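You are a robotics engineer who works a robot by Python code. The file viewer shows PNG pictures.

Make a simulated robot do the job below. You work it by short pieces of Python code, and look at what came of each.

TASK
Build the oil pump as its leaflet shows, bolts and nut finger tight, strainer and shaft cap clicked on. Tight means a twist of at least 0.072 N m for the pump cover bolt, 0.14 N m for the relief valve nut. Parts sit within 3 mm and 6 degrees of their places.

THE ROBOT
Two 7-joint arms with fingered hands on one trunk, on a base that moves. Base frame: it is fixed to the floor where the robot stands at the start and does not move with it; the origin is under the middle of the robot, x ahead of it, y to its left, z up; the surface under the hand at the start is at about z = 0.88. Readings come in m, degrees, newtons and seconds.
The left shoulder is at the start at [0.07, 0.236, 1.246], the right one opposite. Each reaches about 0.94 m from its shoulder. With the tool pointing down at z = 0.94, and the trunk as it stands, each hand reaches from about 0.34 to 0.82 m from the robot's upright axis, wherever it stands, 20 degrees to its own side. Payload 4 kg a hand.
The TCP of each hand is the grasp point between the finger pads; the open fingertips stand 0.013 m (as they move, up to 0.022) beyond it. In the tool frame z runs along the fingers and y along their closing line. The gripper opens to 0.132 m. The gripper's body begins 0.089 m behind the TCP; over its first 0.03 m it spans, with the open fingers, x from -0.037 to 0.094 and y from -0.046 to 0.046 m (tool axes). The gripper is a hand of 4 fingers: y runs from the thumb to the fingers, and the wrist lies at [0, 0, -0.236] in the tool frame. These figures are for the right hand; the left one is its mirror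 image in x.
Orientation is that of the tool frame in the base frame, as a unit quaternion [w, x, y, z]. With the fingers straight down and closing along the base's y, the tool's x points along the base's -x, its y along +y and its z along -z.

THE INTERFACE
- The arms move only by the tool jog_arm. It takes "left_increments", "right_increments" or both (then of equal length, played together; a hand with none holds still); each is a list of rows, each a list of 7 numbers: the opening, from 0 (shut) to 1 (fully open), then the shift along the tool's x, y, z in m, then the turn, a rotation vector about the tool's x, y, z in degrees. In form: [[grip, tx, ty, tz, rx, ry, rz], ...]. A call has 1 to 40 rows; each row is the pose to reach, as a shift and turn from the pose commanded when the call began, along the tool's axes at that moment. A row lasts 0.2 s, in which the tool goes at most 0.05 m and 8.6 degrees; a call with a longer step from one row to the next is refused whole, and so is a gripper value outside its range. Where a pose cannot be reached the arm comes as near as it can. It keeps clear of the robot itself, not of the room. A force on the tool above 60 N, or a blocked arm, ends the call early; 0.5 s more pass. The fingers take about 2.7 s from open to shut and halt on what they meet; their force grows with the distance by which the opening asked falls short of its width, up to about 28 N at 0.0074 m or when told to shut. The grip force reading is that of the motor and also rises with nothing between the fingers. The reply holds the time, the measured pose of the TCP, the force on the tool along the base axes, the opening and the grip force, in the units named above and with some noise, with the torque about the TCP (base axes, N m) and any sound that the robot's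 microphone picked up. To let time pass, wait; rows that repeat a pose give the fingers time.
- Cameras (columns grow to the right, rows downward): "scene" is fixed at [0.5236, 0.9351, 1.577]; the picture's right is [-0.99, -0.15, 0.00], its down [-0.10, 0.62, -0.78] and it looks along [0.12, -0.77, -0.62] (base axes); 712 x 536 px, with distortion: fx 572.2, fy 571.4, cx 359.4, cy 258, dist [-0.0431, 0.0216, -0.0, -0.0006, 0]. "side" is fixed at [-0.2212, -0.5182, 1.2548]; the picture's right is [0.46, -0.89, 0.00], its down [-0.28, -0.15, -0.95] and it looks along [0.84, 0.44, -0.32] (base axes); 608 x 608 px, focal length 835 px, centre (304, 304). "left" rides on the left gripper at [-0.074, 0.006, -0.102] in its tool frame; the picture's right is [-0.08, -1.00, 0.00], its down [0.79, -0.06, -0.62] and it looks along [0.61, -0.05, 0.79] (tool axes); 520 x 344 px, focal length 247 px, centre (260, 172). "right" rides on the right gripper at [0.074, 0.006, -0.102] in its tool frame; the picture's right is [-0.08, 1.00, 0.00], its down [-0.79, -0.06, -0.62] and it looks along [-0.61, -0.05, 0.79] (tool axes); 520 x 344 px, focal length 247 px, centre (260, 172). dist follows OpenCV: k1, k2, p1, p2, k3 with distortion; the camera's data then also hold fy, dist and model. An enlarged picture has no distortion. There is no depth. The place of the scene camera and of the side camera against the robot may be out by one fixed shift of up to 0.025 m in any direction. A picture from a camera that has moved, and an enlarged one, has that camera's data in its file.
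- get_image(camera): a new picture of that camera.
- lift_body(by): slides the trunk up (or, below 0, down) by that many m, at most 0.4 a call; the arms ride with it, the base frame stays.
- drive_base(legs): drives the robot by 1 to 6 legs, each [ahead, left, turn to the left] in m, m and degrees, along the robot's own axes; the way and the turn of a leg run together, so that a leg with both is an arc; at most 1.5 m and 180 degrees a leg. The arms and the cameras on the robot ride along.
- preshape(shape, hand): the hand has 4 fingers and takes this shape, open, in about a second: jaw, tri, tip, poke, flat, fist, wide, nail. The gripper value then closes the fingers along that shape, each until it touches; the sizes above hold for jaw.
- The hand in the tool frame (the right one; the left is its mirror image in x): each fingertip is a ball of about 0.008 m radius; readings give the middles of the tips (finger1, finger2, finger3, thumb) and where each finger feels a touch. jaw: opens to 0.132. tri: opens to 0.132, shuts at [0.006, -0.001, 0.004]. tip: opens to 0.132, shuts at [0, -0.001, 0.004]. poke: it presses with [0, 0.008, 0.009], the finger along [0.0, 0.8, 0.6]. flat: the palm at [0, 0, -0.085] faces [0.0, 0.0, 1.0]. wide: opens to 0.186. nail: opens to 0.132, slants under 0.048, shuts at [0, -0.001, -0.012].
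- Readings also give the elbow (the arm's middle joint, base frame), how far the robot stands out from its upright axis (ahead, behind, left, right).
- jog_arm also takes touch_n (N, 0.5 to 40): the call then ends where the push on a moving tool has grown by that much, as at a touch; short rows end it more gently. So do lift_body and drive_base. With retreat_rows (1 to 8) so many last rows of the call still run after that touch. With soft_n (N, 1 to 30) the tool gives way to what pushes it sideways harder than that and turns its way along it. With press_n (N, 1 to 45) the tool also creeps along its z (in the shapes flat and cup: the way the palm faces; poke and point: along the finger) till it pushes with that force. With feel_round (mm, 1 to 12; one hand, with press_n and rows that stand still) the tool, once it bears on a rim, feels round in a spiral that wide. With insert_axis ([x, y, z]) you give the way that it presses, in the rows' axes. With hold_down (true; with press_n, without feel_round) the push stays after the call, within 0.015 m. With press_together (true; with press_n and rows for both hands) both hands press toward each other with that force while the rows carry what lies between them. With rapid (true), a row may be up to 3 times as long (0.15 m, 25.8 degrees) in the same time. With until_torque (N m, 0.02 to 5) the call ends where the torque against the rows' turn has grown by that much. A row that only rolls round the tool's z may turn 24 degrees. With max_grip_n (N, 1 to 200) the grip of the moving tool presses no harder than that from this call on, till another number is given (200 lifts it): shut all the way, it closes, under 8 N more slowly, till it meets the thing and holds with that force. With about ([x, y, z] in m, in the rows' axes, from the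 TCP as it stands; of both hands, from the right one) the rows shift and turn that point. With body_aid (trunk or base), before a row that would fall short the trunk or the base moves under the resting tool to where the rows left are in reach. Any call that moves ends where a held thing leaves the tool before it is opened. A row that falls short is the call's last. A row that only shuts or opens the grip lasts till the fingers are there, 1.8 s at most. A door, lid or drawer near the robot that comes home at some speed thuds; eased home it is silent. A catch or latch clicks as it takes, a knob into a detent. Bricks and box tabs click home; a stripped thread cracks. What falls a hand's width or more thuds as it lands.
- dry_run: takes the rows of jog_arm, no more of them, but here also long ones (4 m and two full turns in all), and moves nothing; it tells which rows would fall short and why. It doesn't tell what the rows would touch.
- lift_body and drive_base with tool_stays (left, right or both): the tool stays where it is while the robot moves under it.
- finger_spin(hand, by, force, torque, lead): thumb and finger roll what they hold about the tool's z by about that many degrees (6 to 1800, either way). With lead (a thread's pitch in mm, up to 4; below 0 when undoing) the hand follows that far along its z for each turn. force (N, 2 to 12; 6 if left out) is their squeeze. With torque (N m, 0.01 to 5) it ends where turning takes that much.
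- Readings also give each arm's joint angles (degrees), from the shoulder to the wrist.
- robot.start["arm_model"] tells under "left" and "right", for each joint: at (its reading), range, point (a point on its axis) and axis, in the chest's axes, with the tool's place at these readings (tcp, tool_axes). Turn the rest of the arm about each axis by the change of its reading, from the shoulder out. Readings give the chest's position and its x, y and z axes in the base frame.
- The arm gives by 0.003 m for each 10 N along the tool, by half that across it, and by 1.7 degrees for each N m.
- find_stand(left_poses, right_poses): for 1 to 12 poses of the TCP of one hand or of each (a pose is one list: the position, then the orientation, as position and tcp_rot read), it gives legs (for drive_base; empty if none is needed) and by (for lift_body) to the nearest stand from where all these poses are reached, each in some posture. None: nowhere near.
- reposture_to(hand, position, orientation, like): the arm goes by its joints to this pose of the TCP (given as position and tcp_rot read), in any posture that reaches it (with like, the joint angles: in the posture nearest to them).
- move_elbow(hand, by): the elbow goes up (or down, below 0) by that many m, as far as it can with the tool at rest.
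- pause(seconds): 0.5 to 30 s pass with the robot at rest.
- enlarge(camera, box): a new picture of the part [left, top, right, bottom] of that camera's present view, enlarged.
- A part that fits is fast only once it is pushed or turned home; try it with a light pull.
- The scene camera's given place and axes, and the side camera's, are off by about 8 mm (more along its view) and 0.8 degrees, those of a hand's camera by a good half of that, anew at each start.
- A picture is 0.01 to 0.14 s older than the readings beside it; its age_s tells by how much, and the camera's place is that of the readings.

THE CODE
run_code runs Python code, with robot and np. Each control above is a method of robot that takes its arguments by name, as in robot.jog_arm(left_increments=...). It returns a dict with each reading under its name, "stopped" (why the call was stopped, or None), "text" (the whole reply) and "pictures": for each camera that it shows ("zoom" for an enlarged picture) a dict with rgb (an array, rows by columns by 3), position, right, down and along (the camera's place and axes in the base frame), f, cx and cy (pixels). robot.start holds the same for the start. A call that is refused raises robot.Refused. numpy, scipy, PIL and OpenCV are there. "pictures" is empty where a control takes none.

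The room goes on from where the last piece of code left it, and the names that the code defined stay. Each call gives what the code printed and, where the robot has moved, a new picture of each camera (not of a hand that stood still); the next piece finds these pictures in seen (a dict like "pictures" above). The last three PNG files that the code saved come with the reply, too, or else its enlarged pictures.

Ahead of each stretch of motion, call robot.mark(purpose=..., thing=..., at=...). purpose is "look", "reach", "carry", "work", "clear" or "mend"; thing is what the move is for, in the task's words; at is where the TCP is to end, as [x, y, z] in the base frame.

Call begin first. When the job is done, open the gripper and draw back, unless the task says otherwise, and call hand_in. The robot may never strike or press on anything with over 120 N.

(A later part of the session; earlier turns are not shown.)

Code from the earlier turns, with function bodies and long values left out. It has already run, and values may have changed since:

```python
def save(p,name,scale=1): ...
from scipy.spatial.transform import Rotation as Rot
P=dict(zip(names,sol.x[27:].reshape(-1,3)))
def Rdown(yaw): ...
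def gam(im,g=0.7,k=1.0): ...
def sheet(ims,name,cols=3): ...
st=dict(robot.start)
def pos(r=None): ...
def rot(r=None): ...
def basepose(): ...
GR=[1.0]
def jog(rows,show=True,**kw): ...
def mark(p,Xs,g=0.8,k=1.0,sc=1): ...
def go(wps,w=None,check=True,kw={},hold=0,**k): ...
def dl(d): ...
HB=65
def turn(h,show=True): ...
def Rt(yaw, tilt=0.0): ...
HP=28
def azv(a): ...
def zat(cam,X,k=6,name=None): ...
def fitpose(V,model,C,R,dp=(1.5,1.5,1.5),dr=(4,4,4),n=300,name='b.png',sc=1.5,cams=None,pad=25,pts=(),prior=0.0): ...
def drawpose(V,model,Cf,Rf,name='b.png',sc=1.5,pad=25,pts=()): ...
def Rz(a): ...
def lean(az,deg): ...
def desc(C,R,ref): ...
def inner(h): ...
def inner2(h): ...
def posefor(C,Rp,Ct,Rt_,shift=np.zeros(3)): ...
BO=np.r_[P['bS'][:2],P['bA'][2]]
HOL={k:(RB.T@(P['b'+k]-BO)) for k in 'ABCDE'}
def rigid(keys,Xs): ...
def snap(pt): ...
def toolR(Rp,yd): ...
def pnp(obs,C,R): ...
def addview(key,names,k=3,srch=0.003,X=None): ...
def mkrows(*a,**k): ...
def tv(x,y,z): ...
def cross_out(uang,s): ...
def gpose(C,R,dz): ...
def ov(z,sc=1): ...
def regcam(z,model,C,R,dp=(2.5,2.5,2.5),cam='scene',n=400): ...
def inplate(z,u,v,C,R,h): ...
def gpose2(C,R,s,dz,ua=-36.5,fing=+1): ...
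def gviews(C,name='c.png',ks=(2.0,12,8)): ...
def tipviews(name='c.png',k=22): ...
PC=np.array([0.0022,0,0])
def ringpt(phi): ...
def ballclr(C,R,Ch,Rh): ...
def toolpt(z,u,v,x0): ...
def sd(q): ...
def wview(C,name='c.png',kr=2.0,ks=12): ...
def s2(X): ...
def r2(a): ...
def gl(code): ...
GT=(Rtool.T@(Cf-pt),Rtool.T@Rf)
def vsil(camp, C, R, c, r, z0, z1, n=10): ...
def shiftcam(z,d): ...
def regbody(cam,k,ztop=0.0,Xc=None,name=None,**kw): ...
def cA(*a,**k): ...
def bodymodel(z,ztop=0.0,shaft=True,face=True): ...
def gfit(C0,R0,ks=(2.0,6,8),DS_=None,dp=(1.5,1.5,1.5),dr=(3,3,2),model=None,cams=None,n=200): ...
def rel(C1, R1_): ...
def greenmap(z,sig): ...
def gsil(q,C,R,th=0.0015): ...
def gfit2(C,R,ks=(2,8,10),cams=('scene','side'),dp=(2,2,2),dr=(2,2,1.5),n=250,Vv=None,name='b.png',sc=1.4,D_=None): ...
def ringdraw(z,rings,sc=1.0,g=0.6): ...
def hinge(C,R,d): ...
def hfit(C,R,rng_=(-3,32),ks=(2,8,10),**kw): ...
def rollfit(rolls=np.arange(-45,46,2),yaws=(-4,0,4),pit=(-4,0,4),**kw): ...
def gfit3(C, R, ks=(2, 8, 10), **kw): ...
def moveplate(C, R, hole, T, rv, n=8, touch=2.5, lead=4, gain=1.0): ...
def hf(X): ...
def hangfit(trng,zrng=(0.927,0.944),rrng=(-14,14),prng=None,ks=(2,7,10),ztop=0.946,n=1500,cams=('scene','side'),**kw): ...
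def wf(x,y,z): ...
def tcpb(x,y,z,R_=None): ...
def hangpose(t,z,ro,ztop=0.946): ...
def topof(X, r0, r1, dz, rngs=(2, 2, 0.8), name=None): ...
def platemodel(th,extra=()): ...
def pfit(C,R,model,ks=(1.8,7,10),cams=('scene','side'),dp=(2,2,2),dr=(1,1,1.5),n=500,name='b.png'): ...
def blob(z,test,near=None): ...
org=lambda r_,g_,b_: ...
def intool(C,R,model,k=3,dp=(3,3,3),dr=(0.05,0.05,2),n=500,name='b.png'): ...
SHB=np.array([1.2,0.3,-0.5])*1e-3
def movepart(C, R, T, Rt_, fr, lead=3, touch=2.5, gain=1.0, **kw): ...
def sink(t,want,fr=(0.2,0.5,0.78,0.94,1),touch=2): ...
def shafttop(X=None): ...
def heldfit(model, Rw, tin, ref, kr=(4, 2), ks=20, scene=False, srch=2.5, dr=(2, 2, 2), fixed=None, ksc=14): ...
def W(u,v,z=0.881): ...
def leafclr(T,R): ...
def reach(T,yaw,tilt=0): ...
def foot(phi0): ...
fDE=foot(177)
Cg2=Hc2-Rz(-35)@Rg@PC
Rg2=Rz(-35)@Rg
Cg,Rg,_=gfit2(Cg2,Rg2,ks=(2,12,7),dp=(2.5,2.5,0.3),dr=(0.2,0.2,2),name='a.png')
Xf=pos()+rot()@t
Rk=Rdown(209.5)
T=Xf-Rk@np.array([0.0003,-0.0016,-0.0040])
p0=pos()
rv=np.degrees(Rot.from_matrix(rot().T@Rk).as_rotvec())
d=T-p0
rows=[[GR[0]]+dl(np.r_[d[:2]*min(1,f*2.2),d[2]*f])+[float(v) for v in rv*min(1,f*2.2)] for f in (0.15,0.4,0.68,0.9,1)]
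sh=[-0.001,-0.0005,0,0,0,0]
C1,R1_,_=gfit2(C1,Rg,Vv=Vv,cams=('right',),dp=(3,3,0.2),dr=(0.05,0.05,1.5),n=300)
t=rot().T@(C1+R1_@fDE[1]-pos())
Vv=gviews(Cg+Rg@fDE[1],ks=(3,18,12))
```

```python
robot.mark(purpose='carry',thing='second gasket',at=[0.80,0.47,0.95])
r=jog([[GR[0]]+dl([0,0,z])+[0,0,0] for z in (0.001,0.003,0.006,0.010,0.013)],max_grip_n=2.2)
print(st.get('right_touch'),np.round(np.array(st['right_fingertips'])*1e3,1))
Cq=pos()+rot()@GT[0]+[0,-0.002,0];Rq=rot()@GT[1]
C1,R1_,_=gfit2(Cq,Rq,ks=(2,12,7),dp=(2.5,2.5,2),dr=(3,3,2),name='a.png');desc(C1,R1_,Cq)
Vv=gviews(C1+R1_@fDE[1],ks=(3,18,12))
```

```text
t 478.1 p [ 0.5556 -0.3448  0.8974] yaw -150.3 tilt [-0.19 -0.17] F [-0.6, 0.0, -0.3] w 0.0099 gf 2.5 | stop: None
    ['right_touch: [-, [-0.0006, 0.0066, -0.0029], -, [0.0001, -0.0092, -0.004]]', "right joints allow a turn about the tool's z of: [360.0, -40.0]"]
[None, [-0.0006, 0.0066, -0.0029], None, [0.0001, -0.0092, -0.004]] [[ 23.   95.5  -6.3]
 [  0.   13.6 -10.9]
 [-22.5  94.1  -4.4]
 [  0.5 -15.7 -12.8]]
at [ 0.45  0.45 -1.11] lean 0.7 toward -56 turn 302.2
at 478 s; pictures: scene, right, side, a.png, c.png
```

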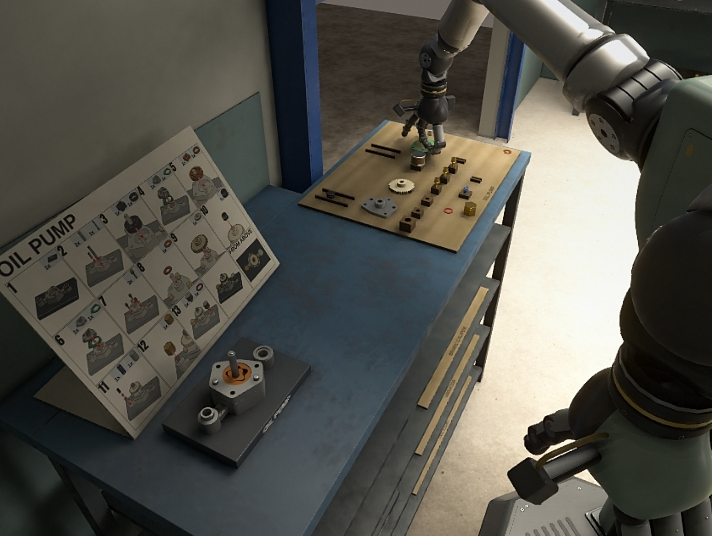

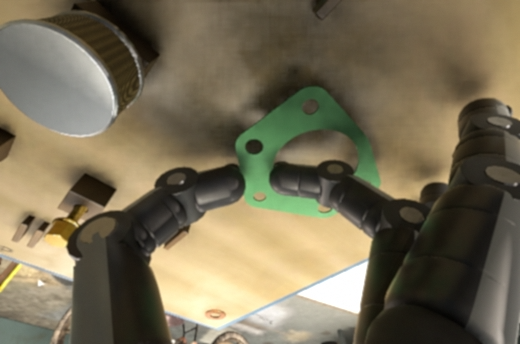

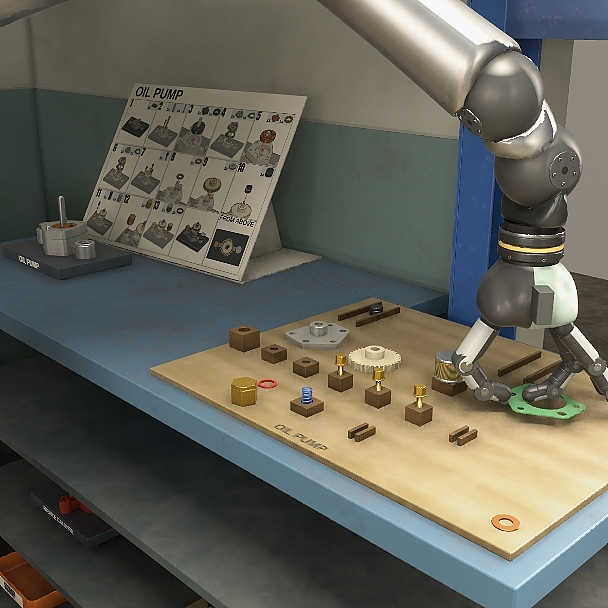

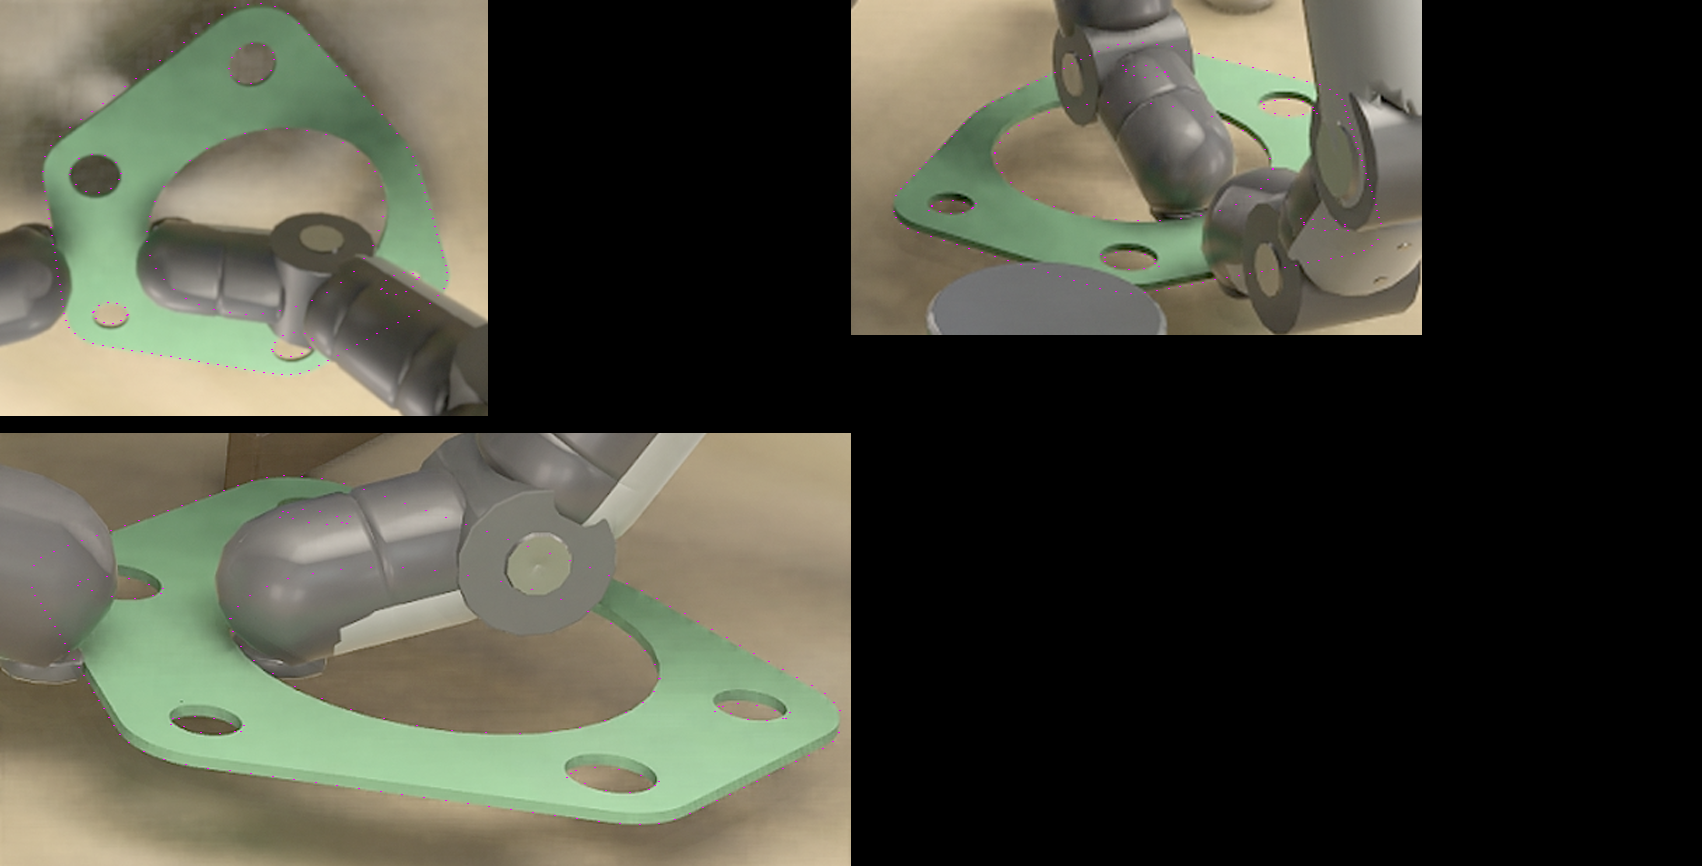

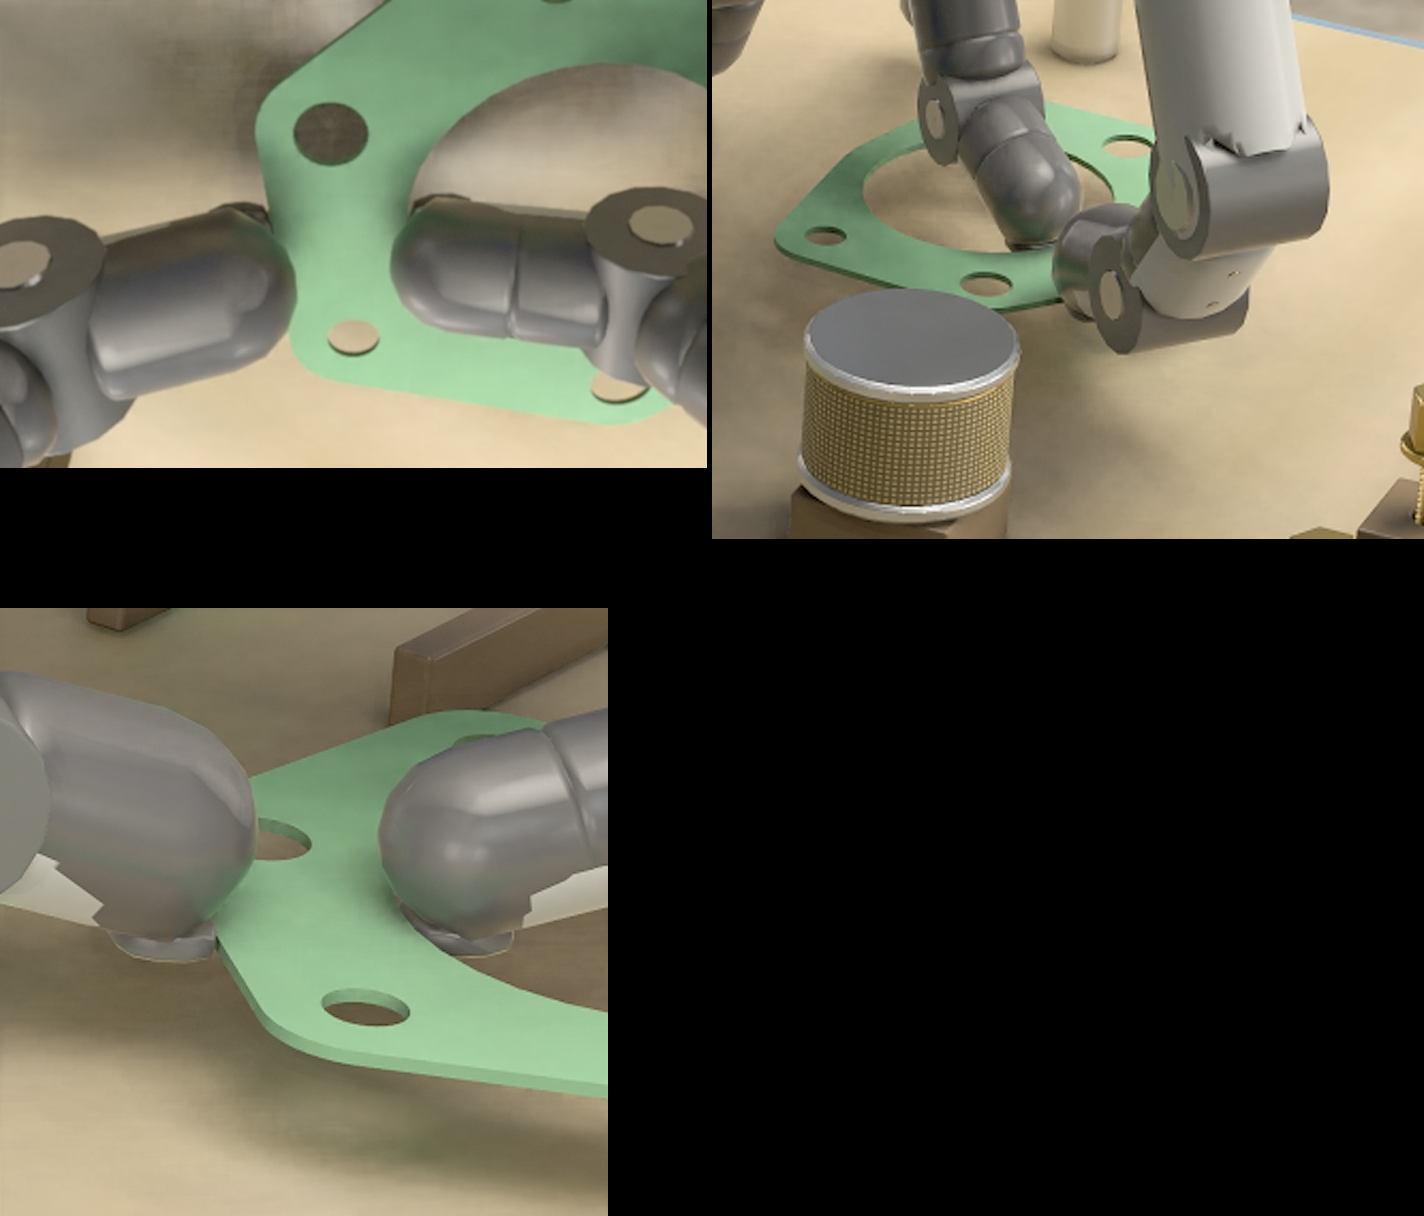

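```python
GT2=(rot().T@(C1-[0.0005,-0.002,0]-pos()),rot().T@R1_);print(GT2[0]*1e3)
b=basepose();via=np.r_[b[:2]+azv(-41)[:2]*0.66,1.0];yv=128.2-(HB-HP)
print([round(leafclr(np.r_[b[:2]+azv(-41+d)[:2]*0.66,1.0],Rdown(yv+d)),3) for d in range(0,38,6)])
p0=pos()
r=go([p0+[0,0,0.075],via],yaw=yv,rspan=(0.2,1),acc=0.007,rnd=0.035)
r=turn(HB)
print(st.get('right_touch'))
z=zat('right',pos()+rot()@GT2[0],2);save(z,'a.png')
```

```text
[ 0.395  24.6436 -4.1217]
[0.243, 0.174, 0.116, 0.075, 0.054, 0.057, 0.067]
t 483.2 p [ 0.5826 -0.0958  0.9993] yaw 91.3 tilt [0.16 0.  ] F [0.2, -0.1, -0.1] w 0.0104 gf 2.3 | stop: None
    ['right_touch: [-, [-0.0016, 0.007, -0.0034], -, [-0.0003, -0.0089, -0.004]]', "right joints allow a turn about the tool's z of: [230.0, -120.0]"]
t 485.5 p [0.7425 0.2927 0.9993] yaw 128.6 tilt [ 0.1  -0.05] F [-0.5, -0.1, 0.2] w 0.0104 gf 2.0 | stop: None
    ['right_touch: [-, [-0.0018, 0.0069, -0.0045], -, [-0.0008, -0.0093, -0.004]]']
[None, [-0.0018, 0.0069, -0.0045], None, [-0.0008, -0.0093, -0.004]]
at 485 s; pictures: scene, right, left, side, a.png
```

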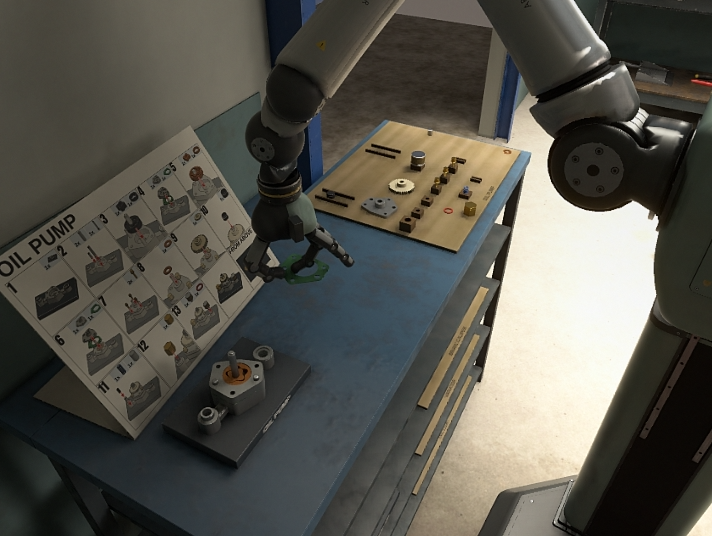

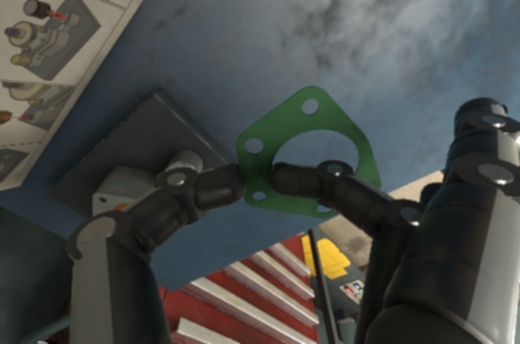

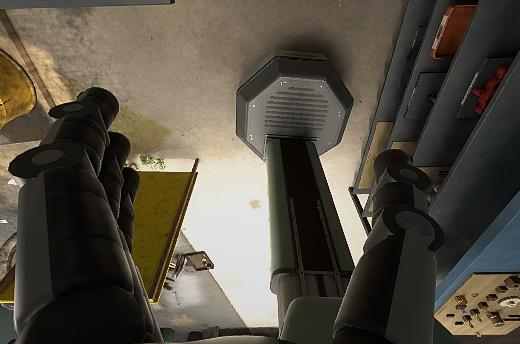

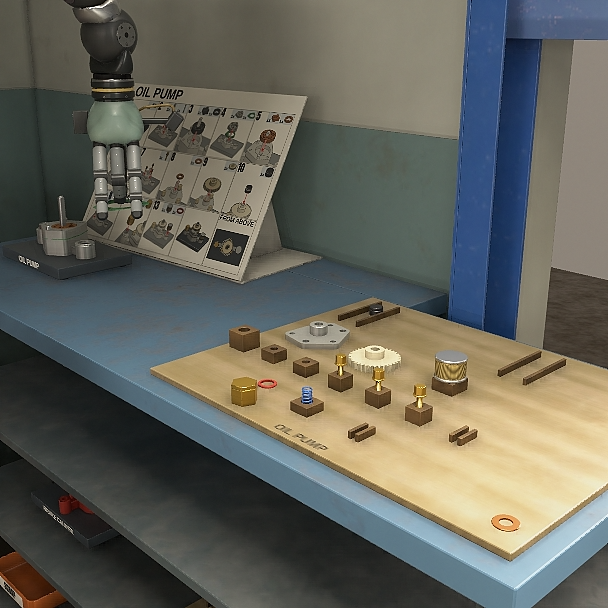

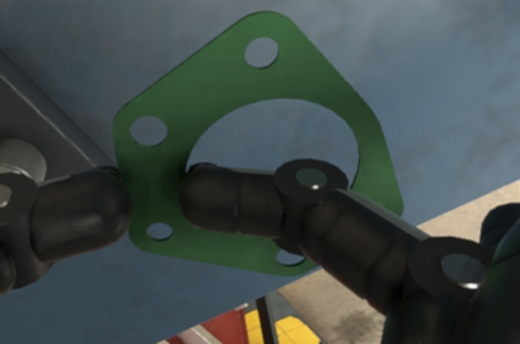

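```python
Rp=Rt(128.4,4.5);Rpl=Rp@GT2[1];desc(BO,Rpl,BO)
Et=GT2[0]+GT2[1]@HOL['E'];print(Et*1e3)
T=np.r_[P['topE'][:2],0.9965]-Rp@Et-SHB;print(T,leafclr(T-[0,0,0.055],Rp))
r=go([T+[-0.003,-0.008,0.008],T+[0,0,0.001]],R1=Rp,acc=0.006,rnd=0.01)
Cq=pos()+rot()@GT2[0]+SHB;Rq=rot()@GT2[1]
C1,R1_,Vv=gfit3(Cq,Rq,ks=(2,8,12),dr=(2,2,1.5));desc(C1,R1_,Cq);o=rel(C1,R1_)
```

```text
at [0. 0. 0.] lean 3.8 toward 41 turn 220.9
[15.178  -2.0064 -4.5111]
[0.7974 0.4783 0.9927] 0.028856448206942074
t 488.3 p [0.7967 0.4776 0.9938] yaw 128.4 tilt [-3.54 -2.86] F [-0.8, 1.3, -0.3] w 0.0105 gf 2.1 | stop: None
    ['right_touch: [-, [-0.0024, 0.0074, -0.0039], -, [-0.0022, -0.0093, -0.0034]]', "right joints allow a turn about the tool's z of: [230.0, -140.0]"]
at [ 1.4  -1.08  0.87] lean 5.1 toward 41 turn 220.8
S upright minus hole: tool [13.13  0.22] dist 13.13 plate z there 1.0005
E upright minus hole: tool [-2.2  -1.54] dist 2.68 plate z there 0.9978
C upright minus hole: tool [22.02 16.16] dist 27.31 plate z there 1.0025
at 488 s; pictures: scene, right, side, b.png
```

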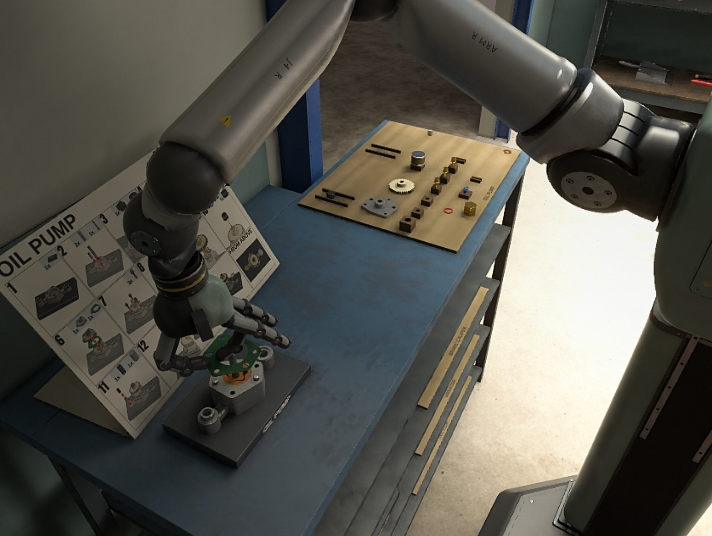

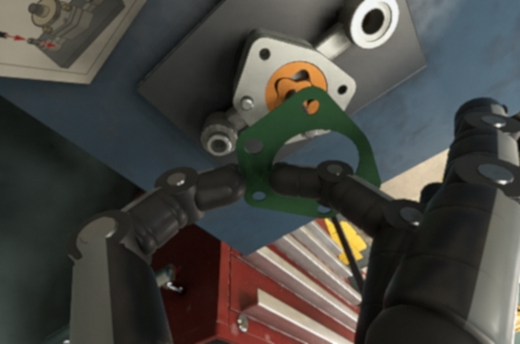

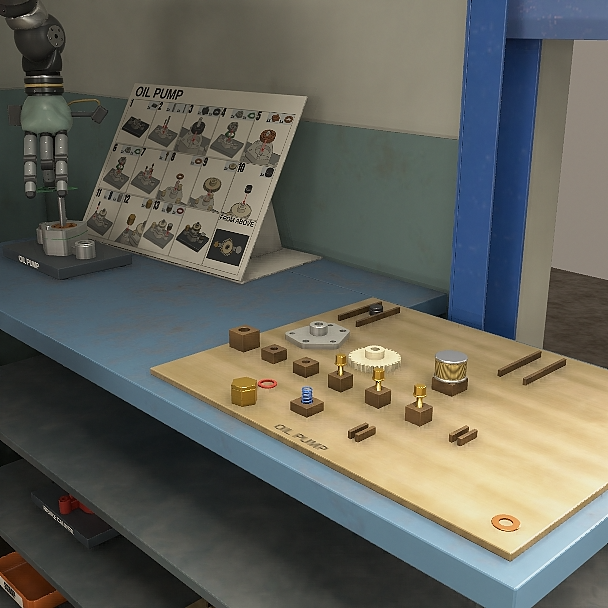

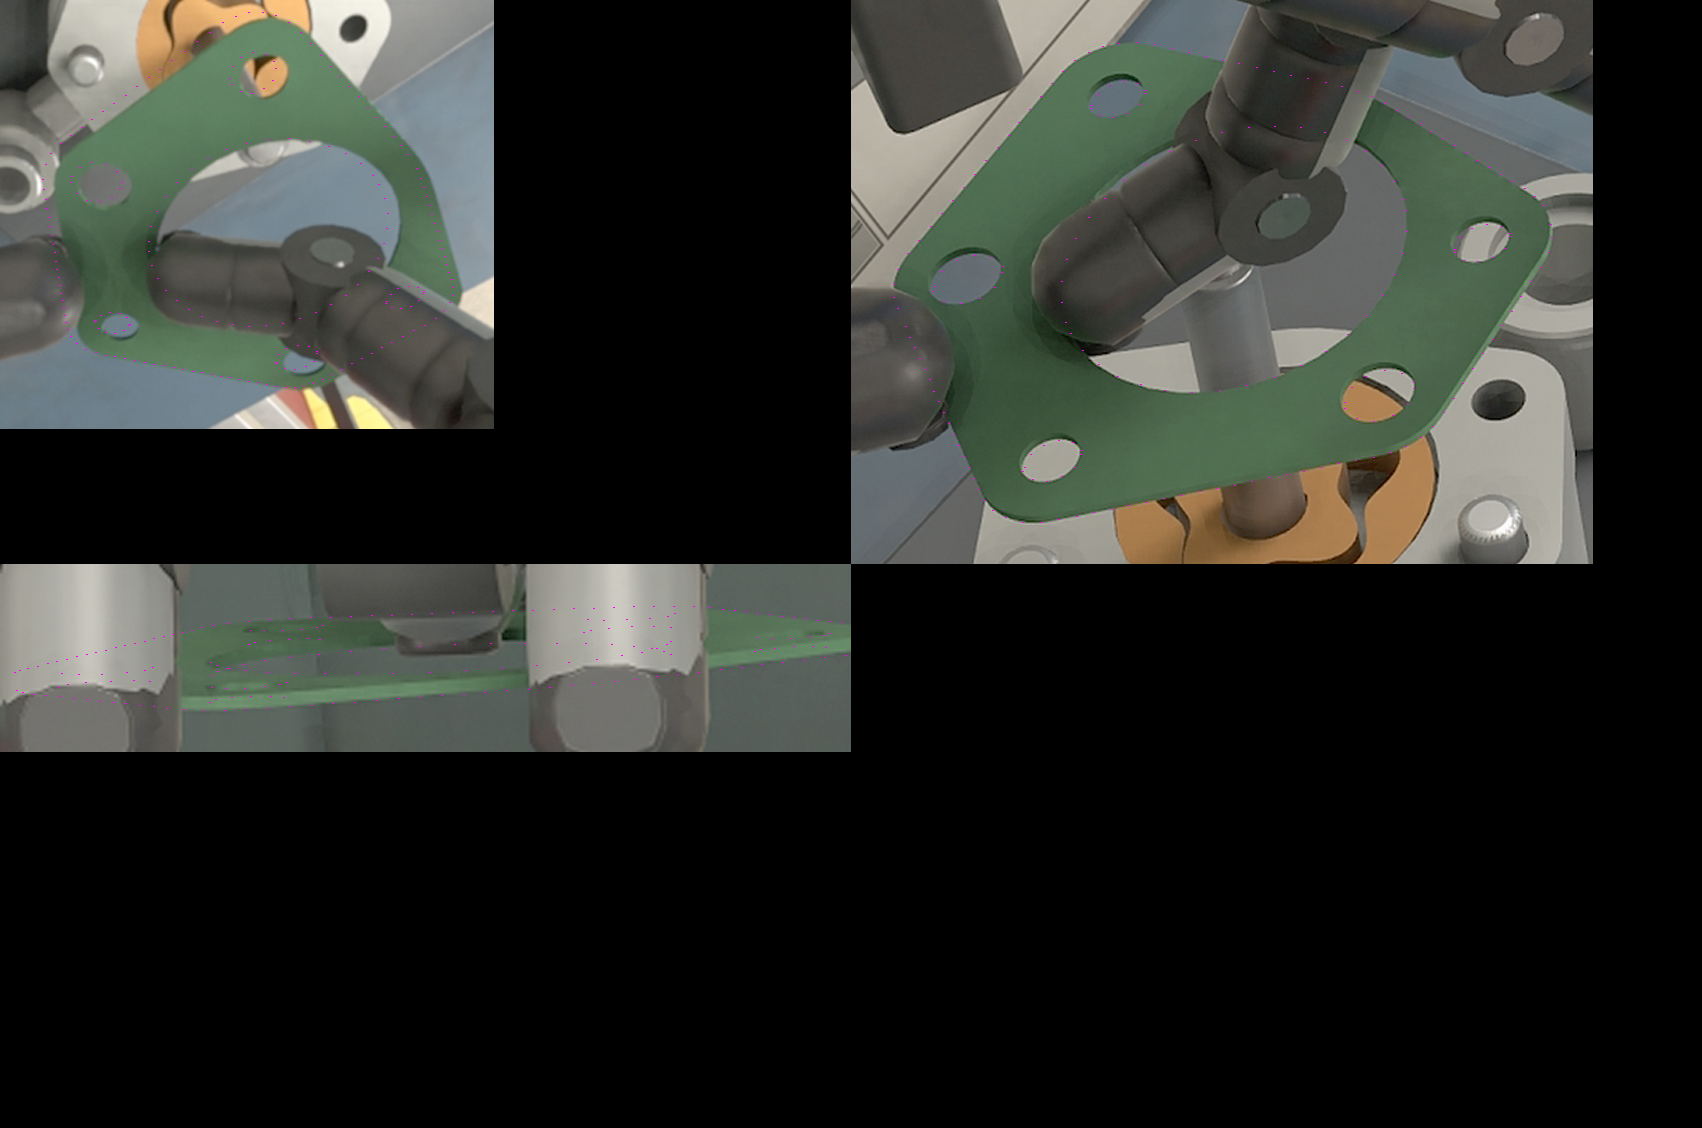

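```python
zd=zat('side',P['topS']+[0,0,0.008],11);zs=zat('scene',P['topS']+[0,0,0.005],12);zr=zat('right',P['topS'],4)
sheet([gam(zd['rgb'],0.55),gam(zs['rgb'],0.55),np.array(mark(zr,[],0.6,1.0,1.36))],'c.png',2)
C2,R2_,_=gfit2(C1+[0.0005,-0.0008,-0.001],R1_,ks=(2,8,9),dp=(1,1,1),dr=(2,2,1));desc(C2,R2_,Cq);o=rel(C2,R2_)
print('shaft top in tool by reading',(rot().T@(P['topS']-pos())*1e3).round(1))
```

```text
at [ 1.42 -0.98  0.88] lean 5.0 toward 41 turn 220.9
S upright minus hole: tool [13.16  0.31] dist 13.16 plate z there 1.0005
E upright minus hole: tool [-2.12 -1.42] dist 2.56 plate z there 0.9979
C upright minus hole: tool [22.04 16.2 ] dist 27.35 plate z there 1.0025
shaft top in tool by reading [15.8 25.5  7.4]
at 488 s; pictures: c.png, b.png
```

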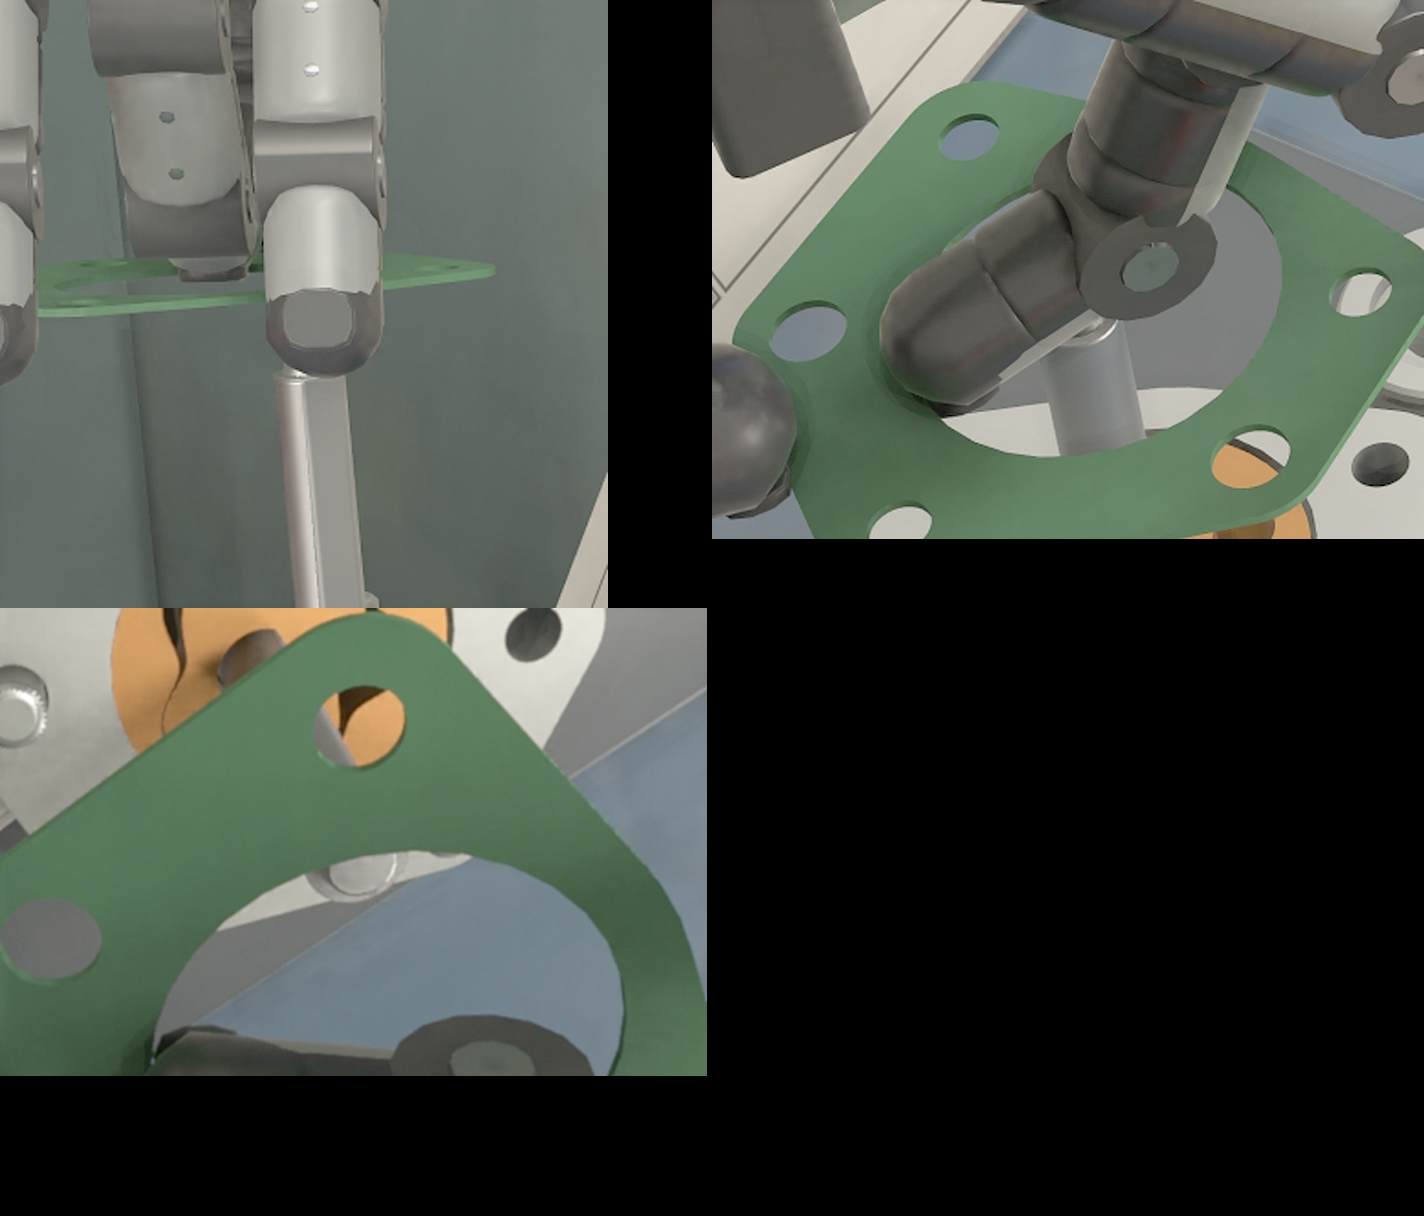

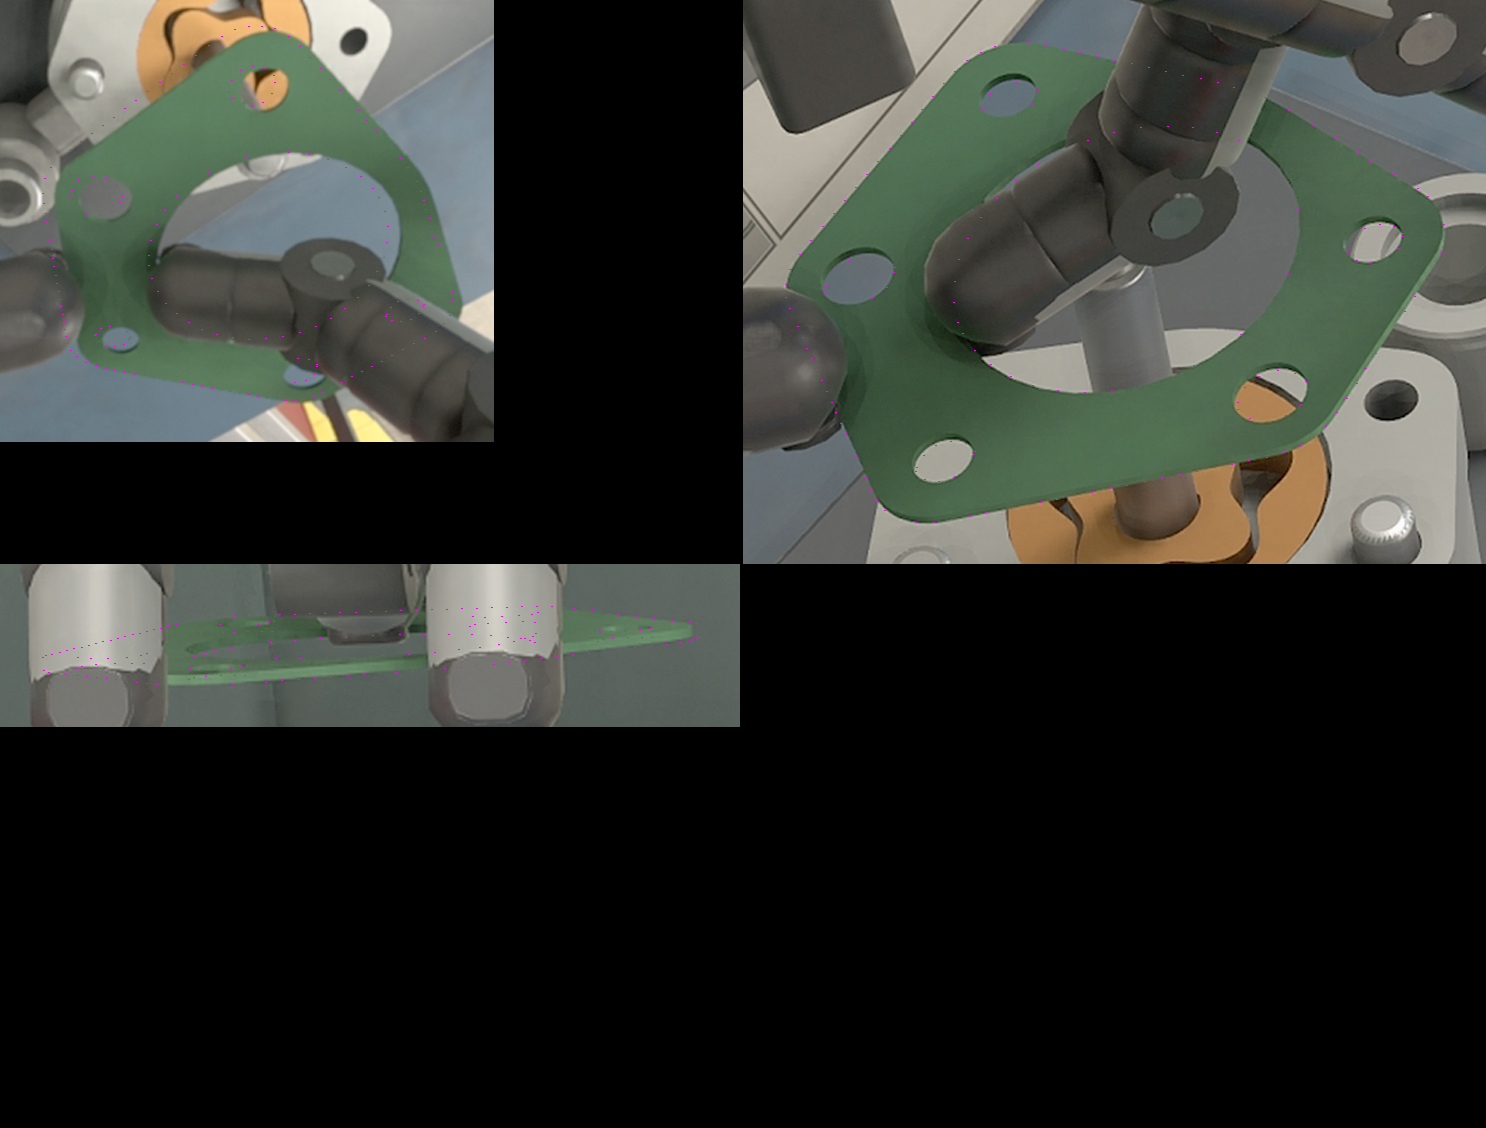

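```python
C3,R3=moveplate(C2,R2_,'E',np.r_[P['topE'][:2],0.9868],(0,0,-1.8),n=5,lead=3,gain=0.9)
C2,R2_,_=gfit3(C3,R3,ks=(2,8,9),dr=(2,2,1));desc(C2,R2_,C3);o=rel(C2,R2_)
```

```text
t 489.7 p [0.7971 0.4798 0.9819] yaw 130.0 tilt [-3.76 -2.92] F [0.3, -0.7, -0.6] w 0.0105 gf 2.4 | stop: None
    ['right_touch: [-, [-0.0021, 0.0074, -0.0037], -, [-0.0014, -0.0091, -0.0036]]', "right joints allow a turn about the tool's z of: [230.0, -140.0]"]
[None, [-0.0021, 0.0074, -0.0037], None, [-0.0014, -0.0091, -0.0036]] 0.0105
at [0.06 0.63 0.72] lean 5.2 toward 41 turn 222.7
S upright minus hole: tool [14.17  1.81] dist 14.29 plate z there 0.9902
E upright minus hole: tool [-0.18  0.1 ] dist 0.21 plate z there 0.9875
C upright minus hole: tool [22.4  17.05] dist 28.15 plate z there 0.9922
at 490 s; pictures: scene, right, side, b.png
```

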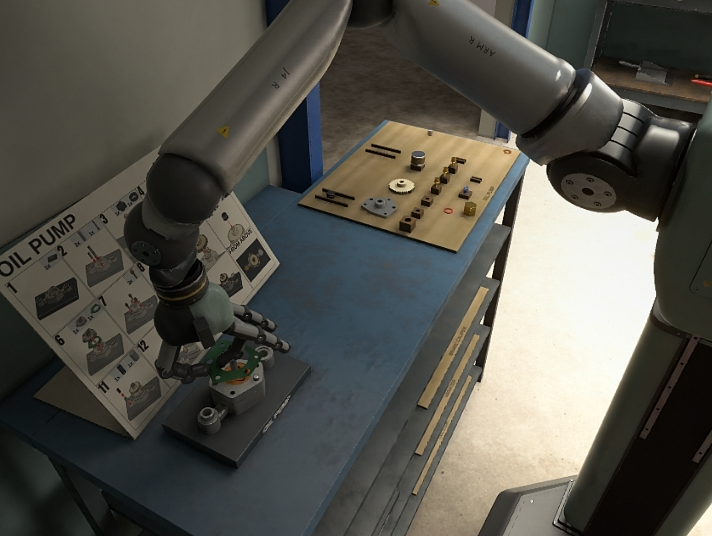

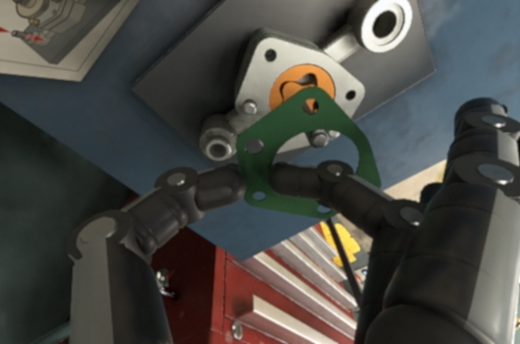

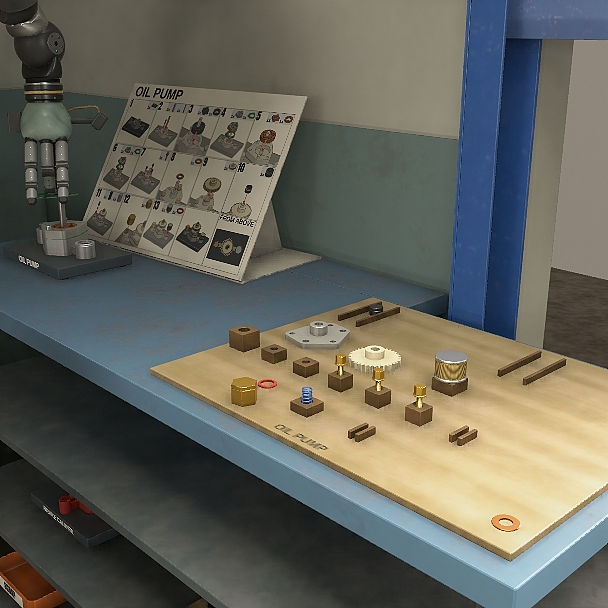

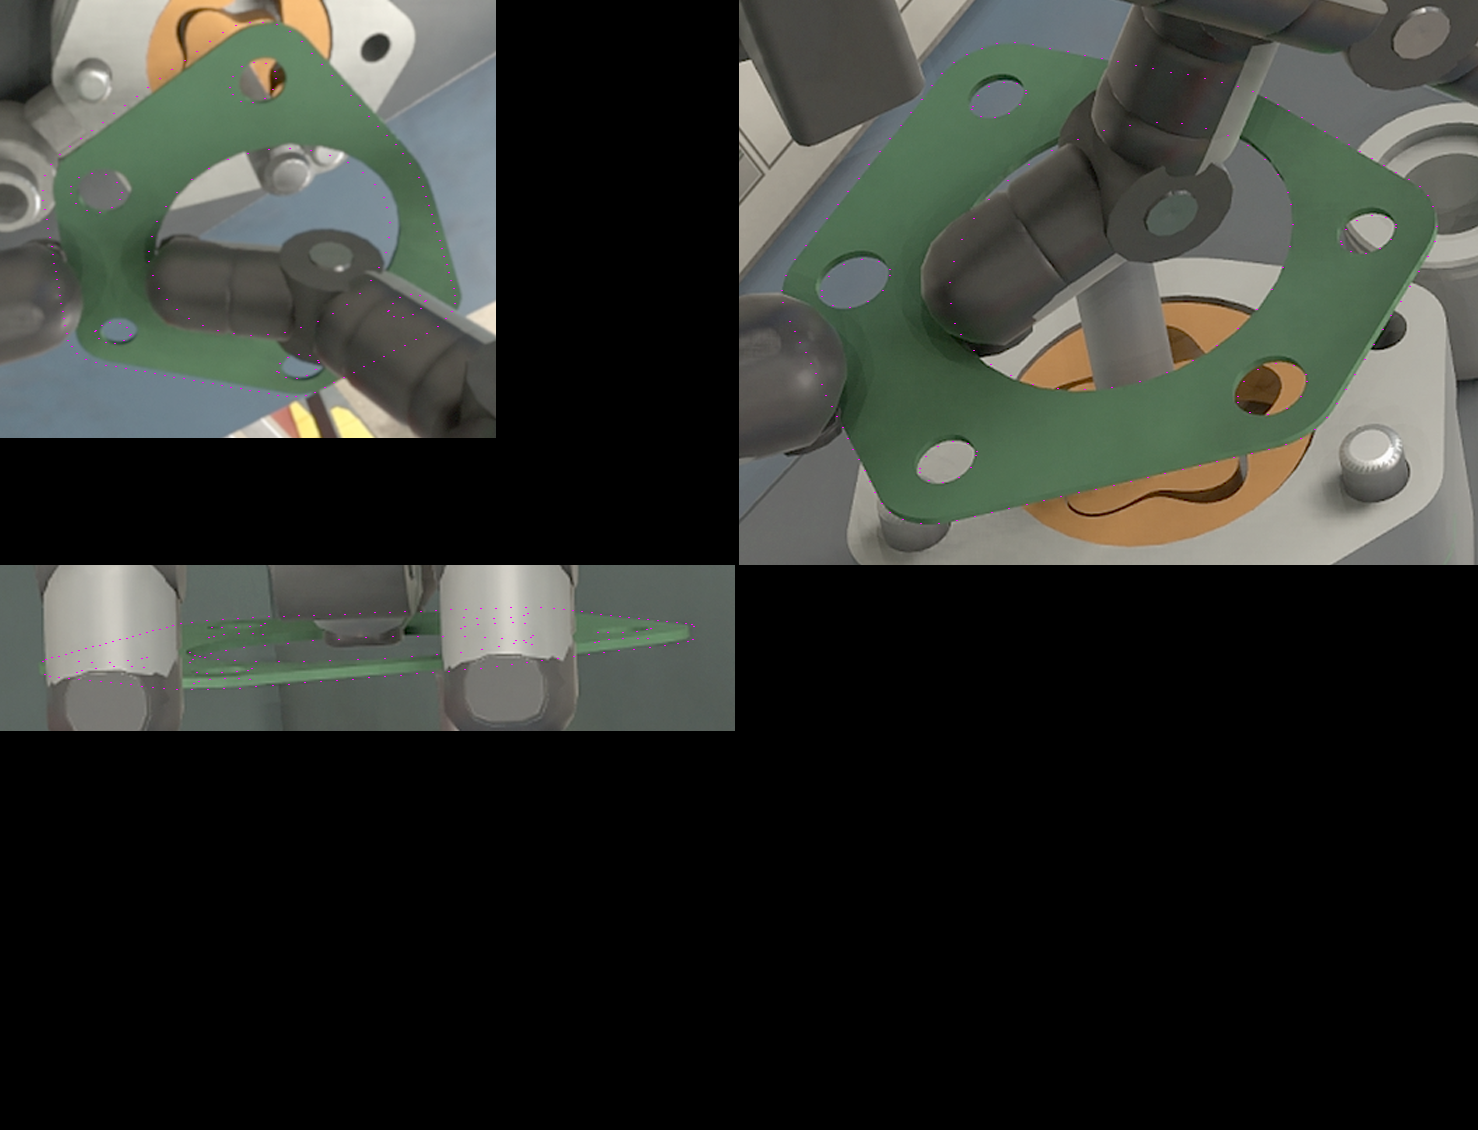

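```python
C3,R3=moveplate(C2,R2_,'E',np.r_[P['topE'][:2],0.9502],(0,0,0),n=9,lead=6,gain=0.6,touch=2.5)
C2,R2_,_=gfit3(C3,R3,ks=(2,8,9),dr=(2,2,1));desc(C2,R2_,C3);o=rel(C2,R2_)
Ew=C2+R2_@HOL['E']
Vv=gviews(Ew,ks=(5,25,25))
```

```text
t 492.0 p [0.7962 0.4807 0.9458] yaw 130.0 tilt [-3.76 -2.92] F [-0.4, 0.6, 0.3] w 0.0105 gf 2.0 | stop: None
    ['right_touch: [-, [-0.0021, 0.0068, -0.0046], -, [-0.001, -0.0089, -0.0038]]', "right joints allow a turn about the tool's z of: [230.0, -150.0]"]
[None, [-0.0021, 0.0068, -0.0046], None, [-0.001, -0.0089, -0.0038]] 0.0105
at [-0.62  0.36 -0.03] lean 5.1 toward 42 turn 222.7
S upright minus hole: tool [14.85  1.54] dist 14.93 plate z there 0.9529
E upright minus hole: tool [ 0.51 -0.16] dist 0.53 plate z there 0.9502
C upright minus hole: tool [23.07 16.75] dist 28.51 plate z there 0.9549
at 492 s; pictures: scene, right, side, b.png, c.png
```

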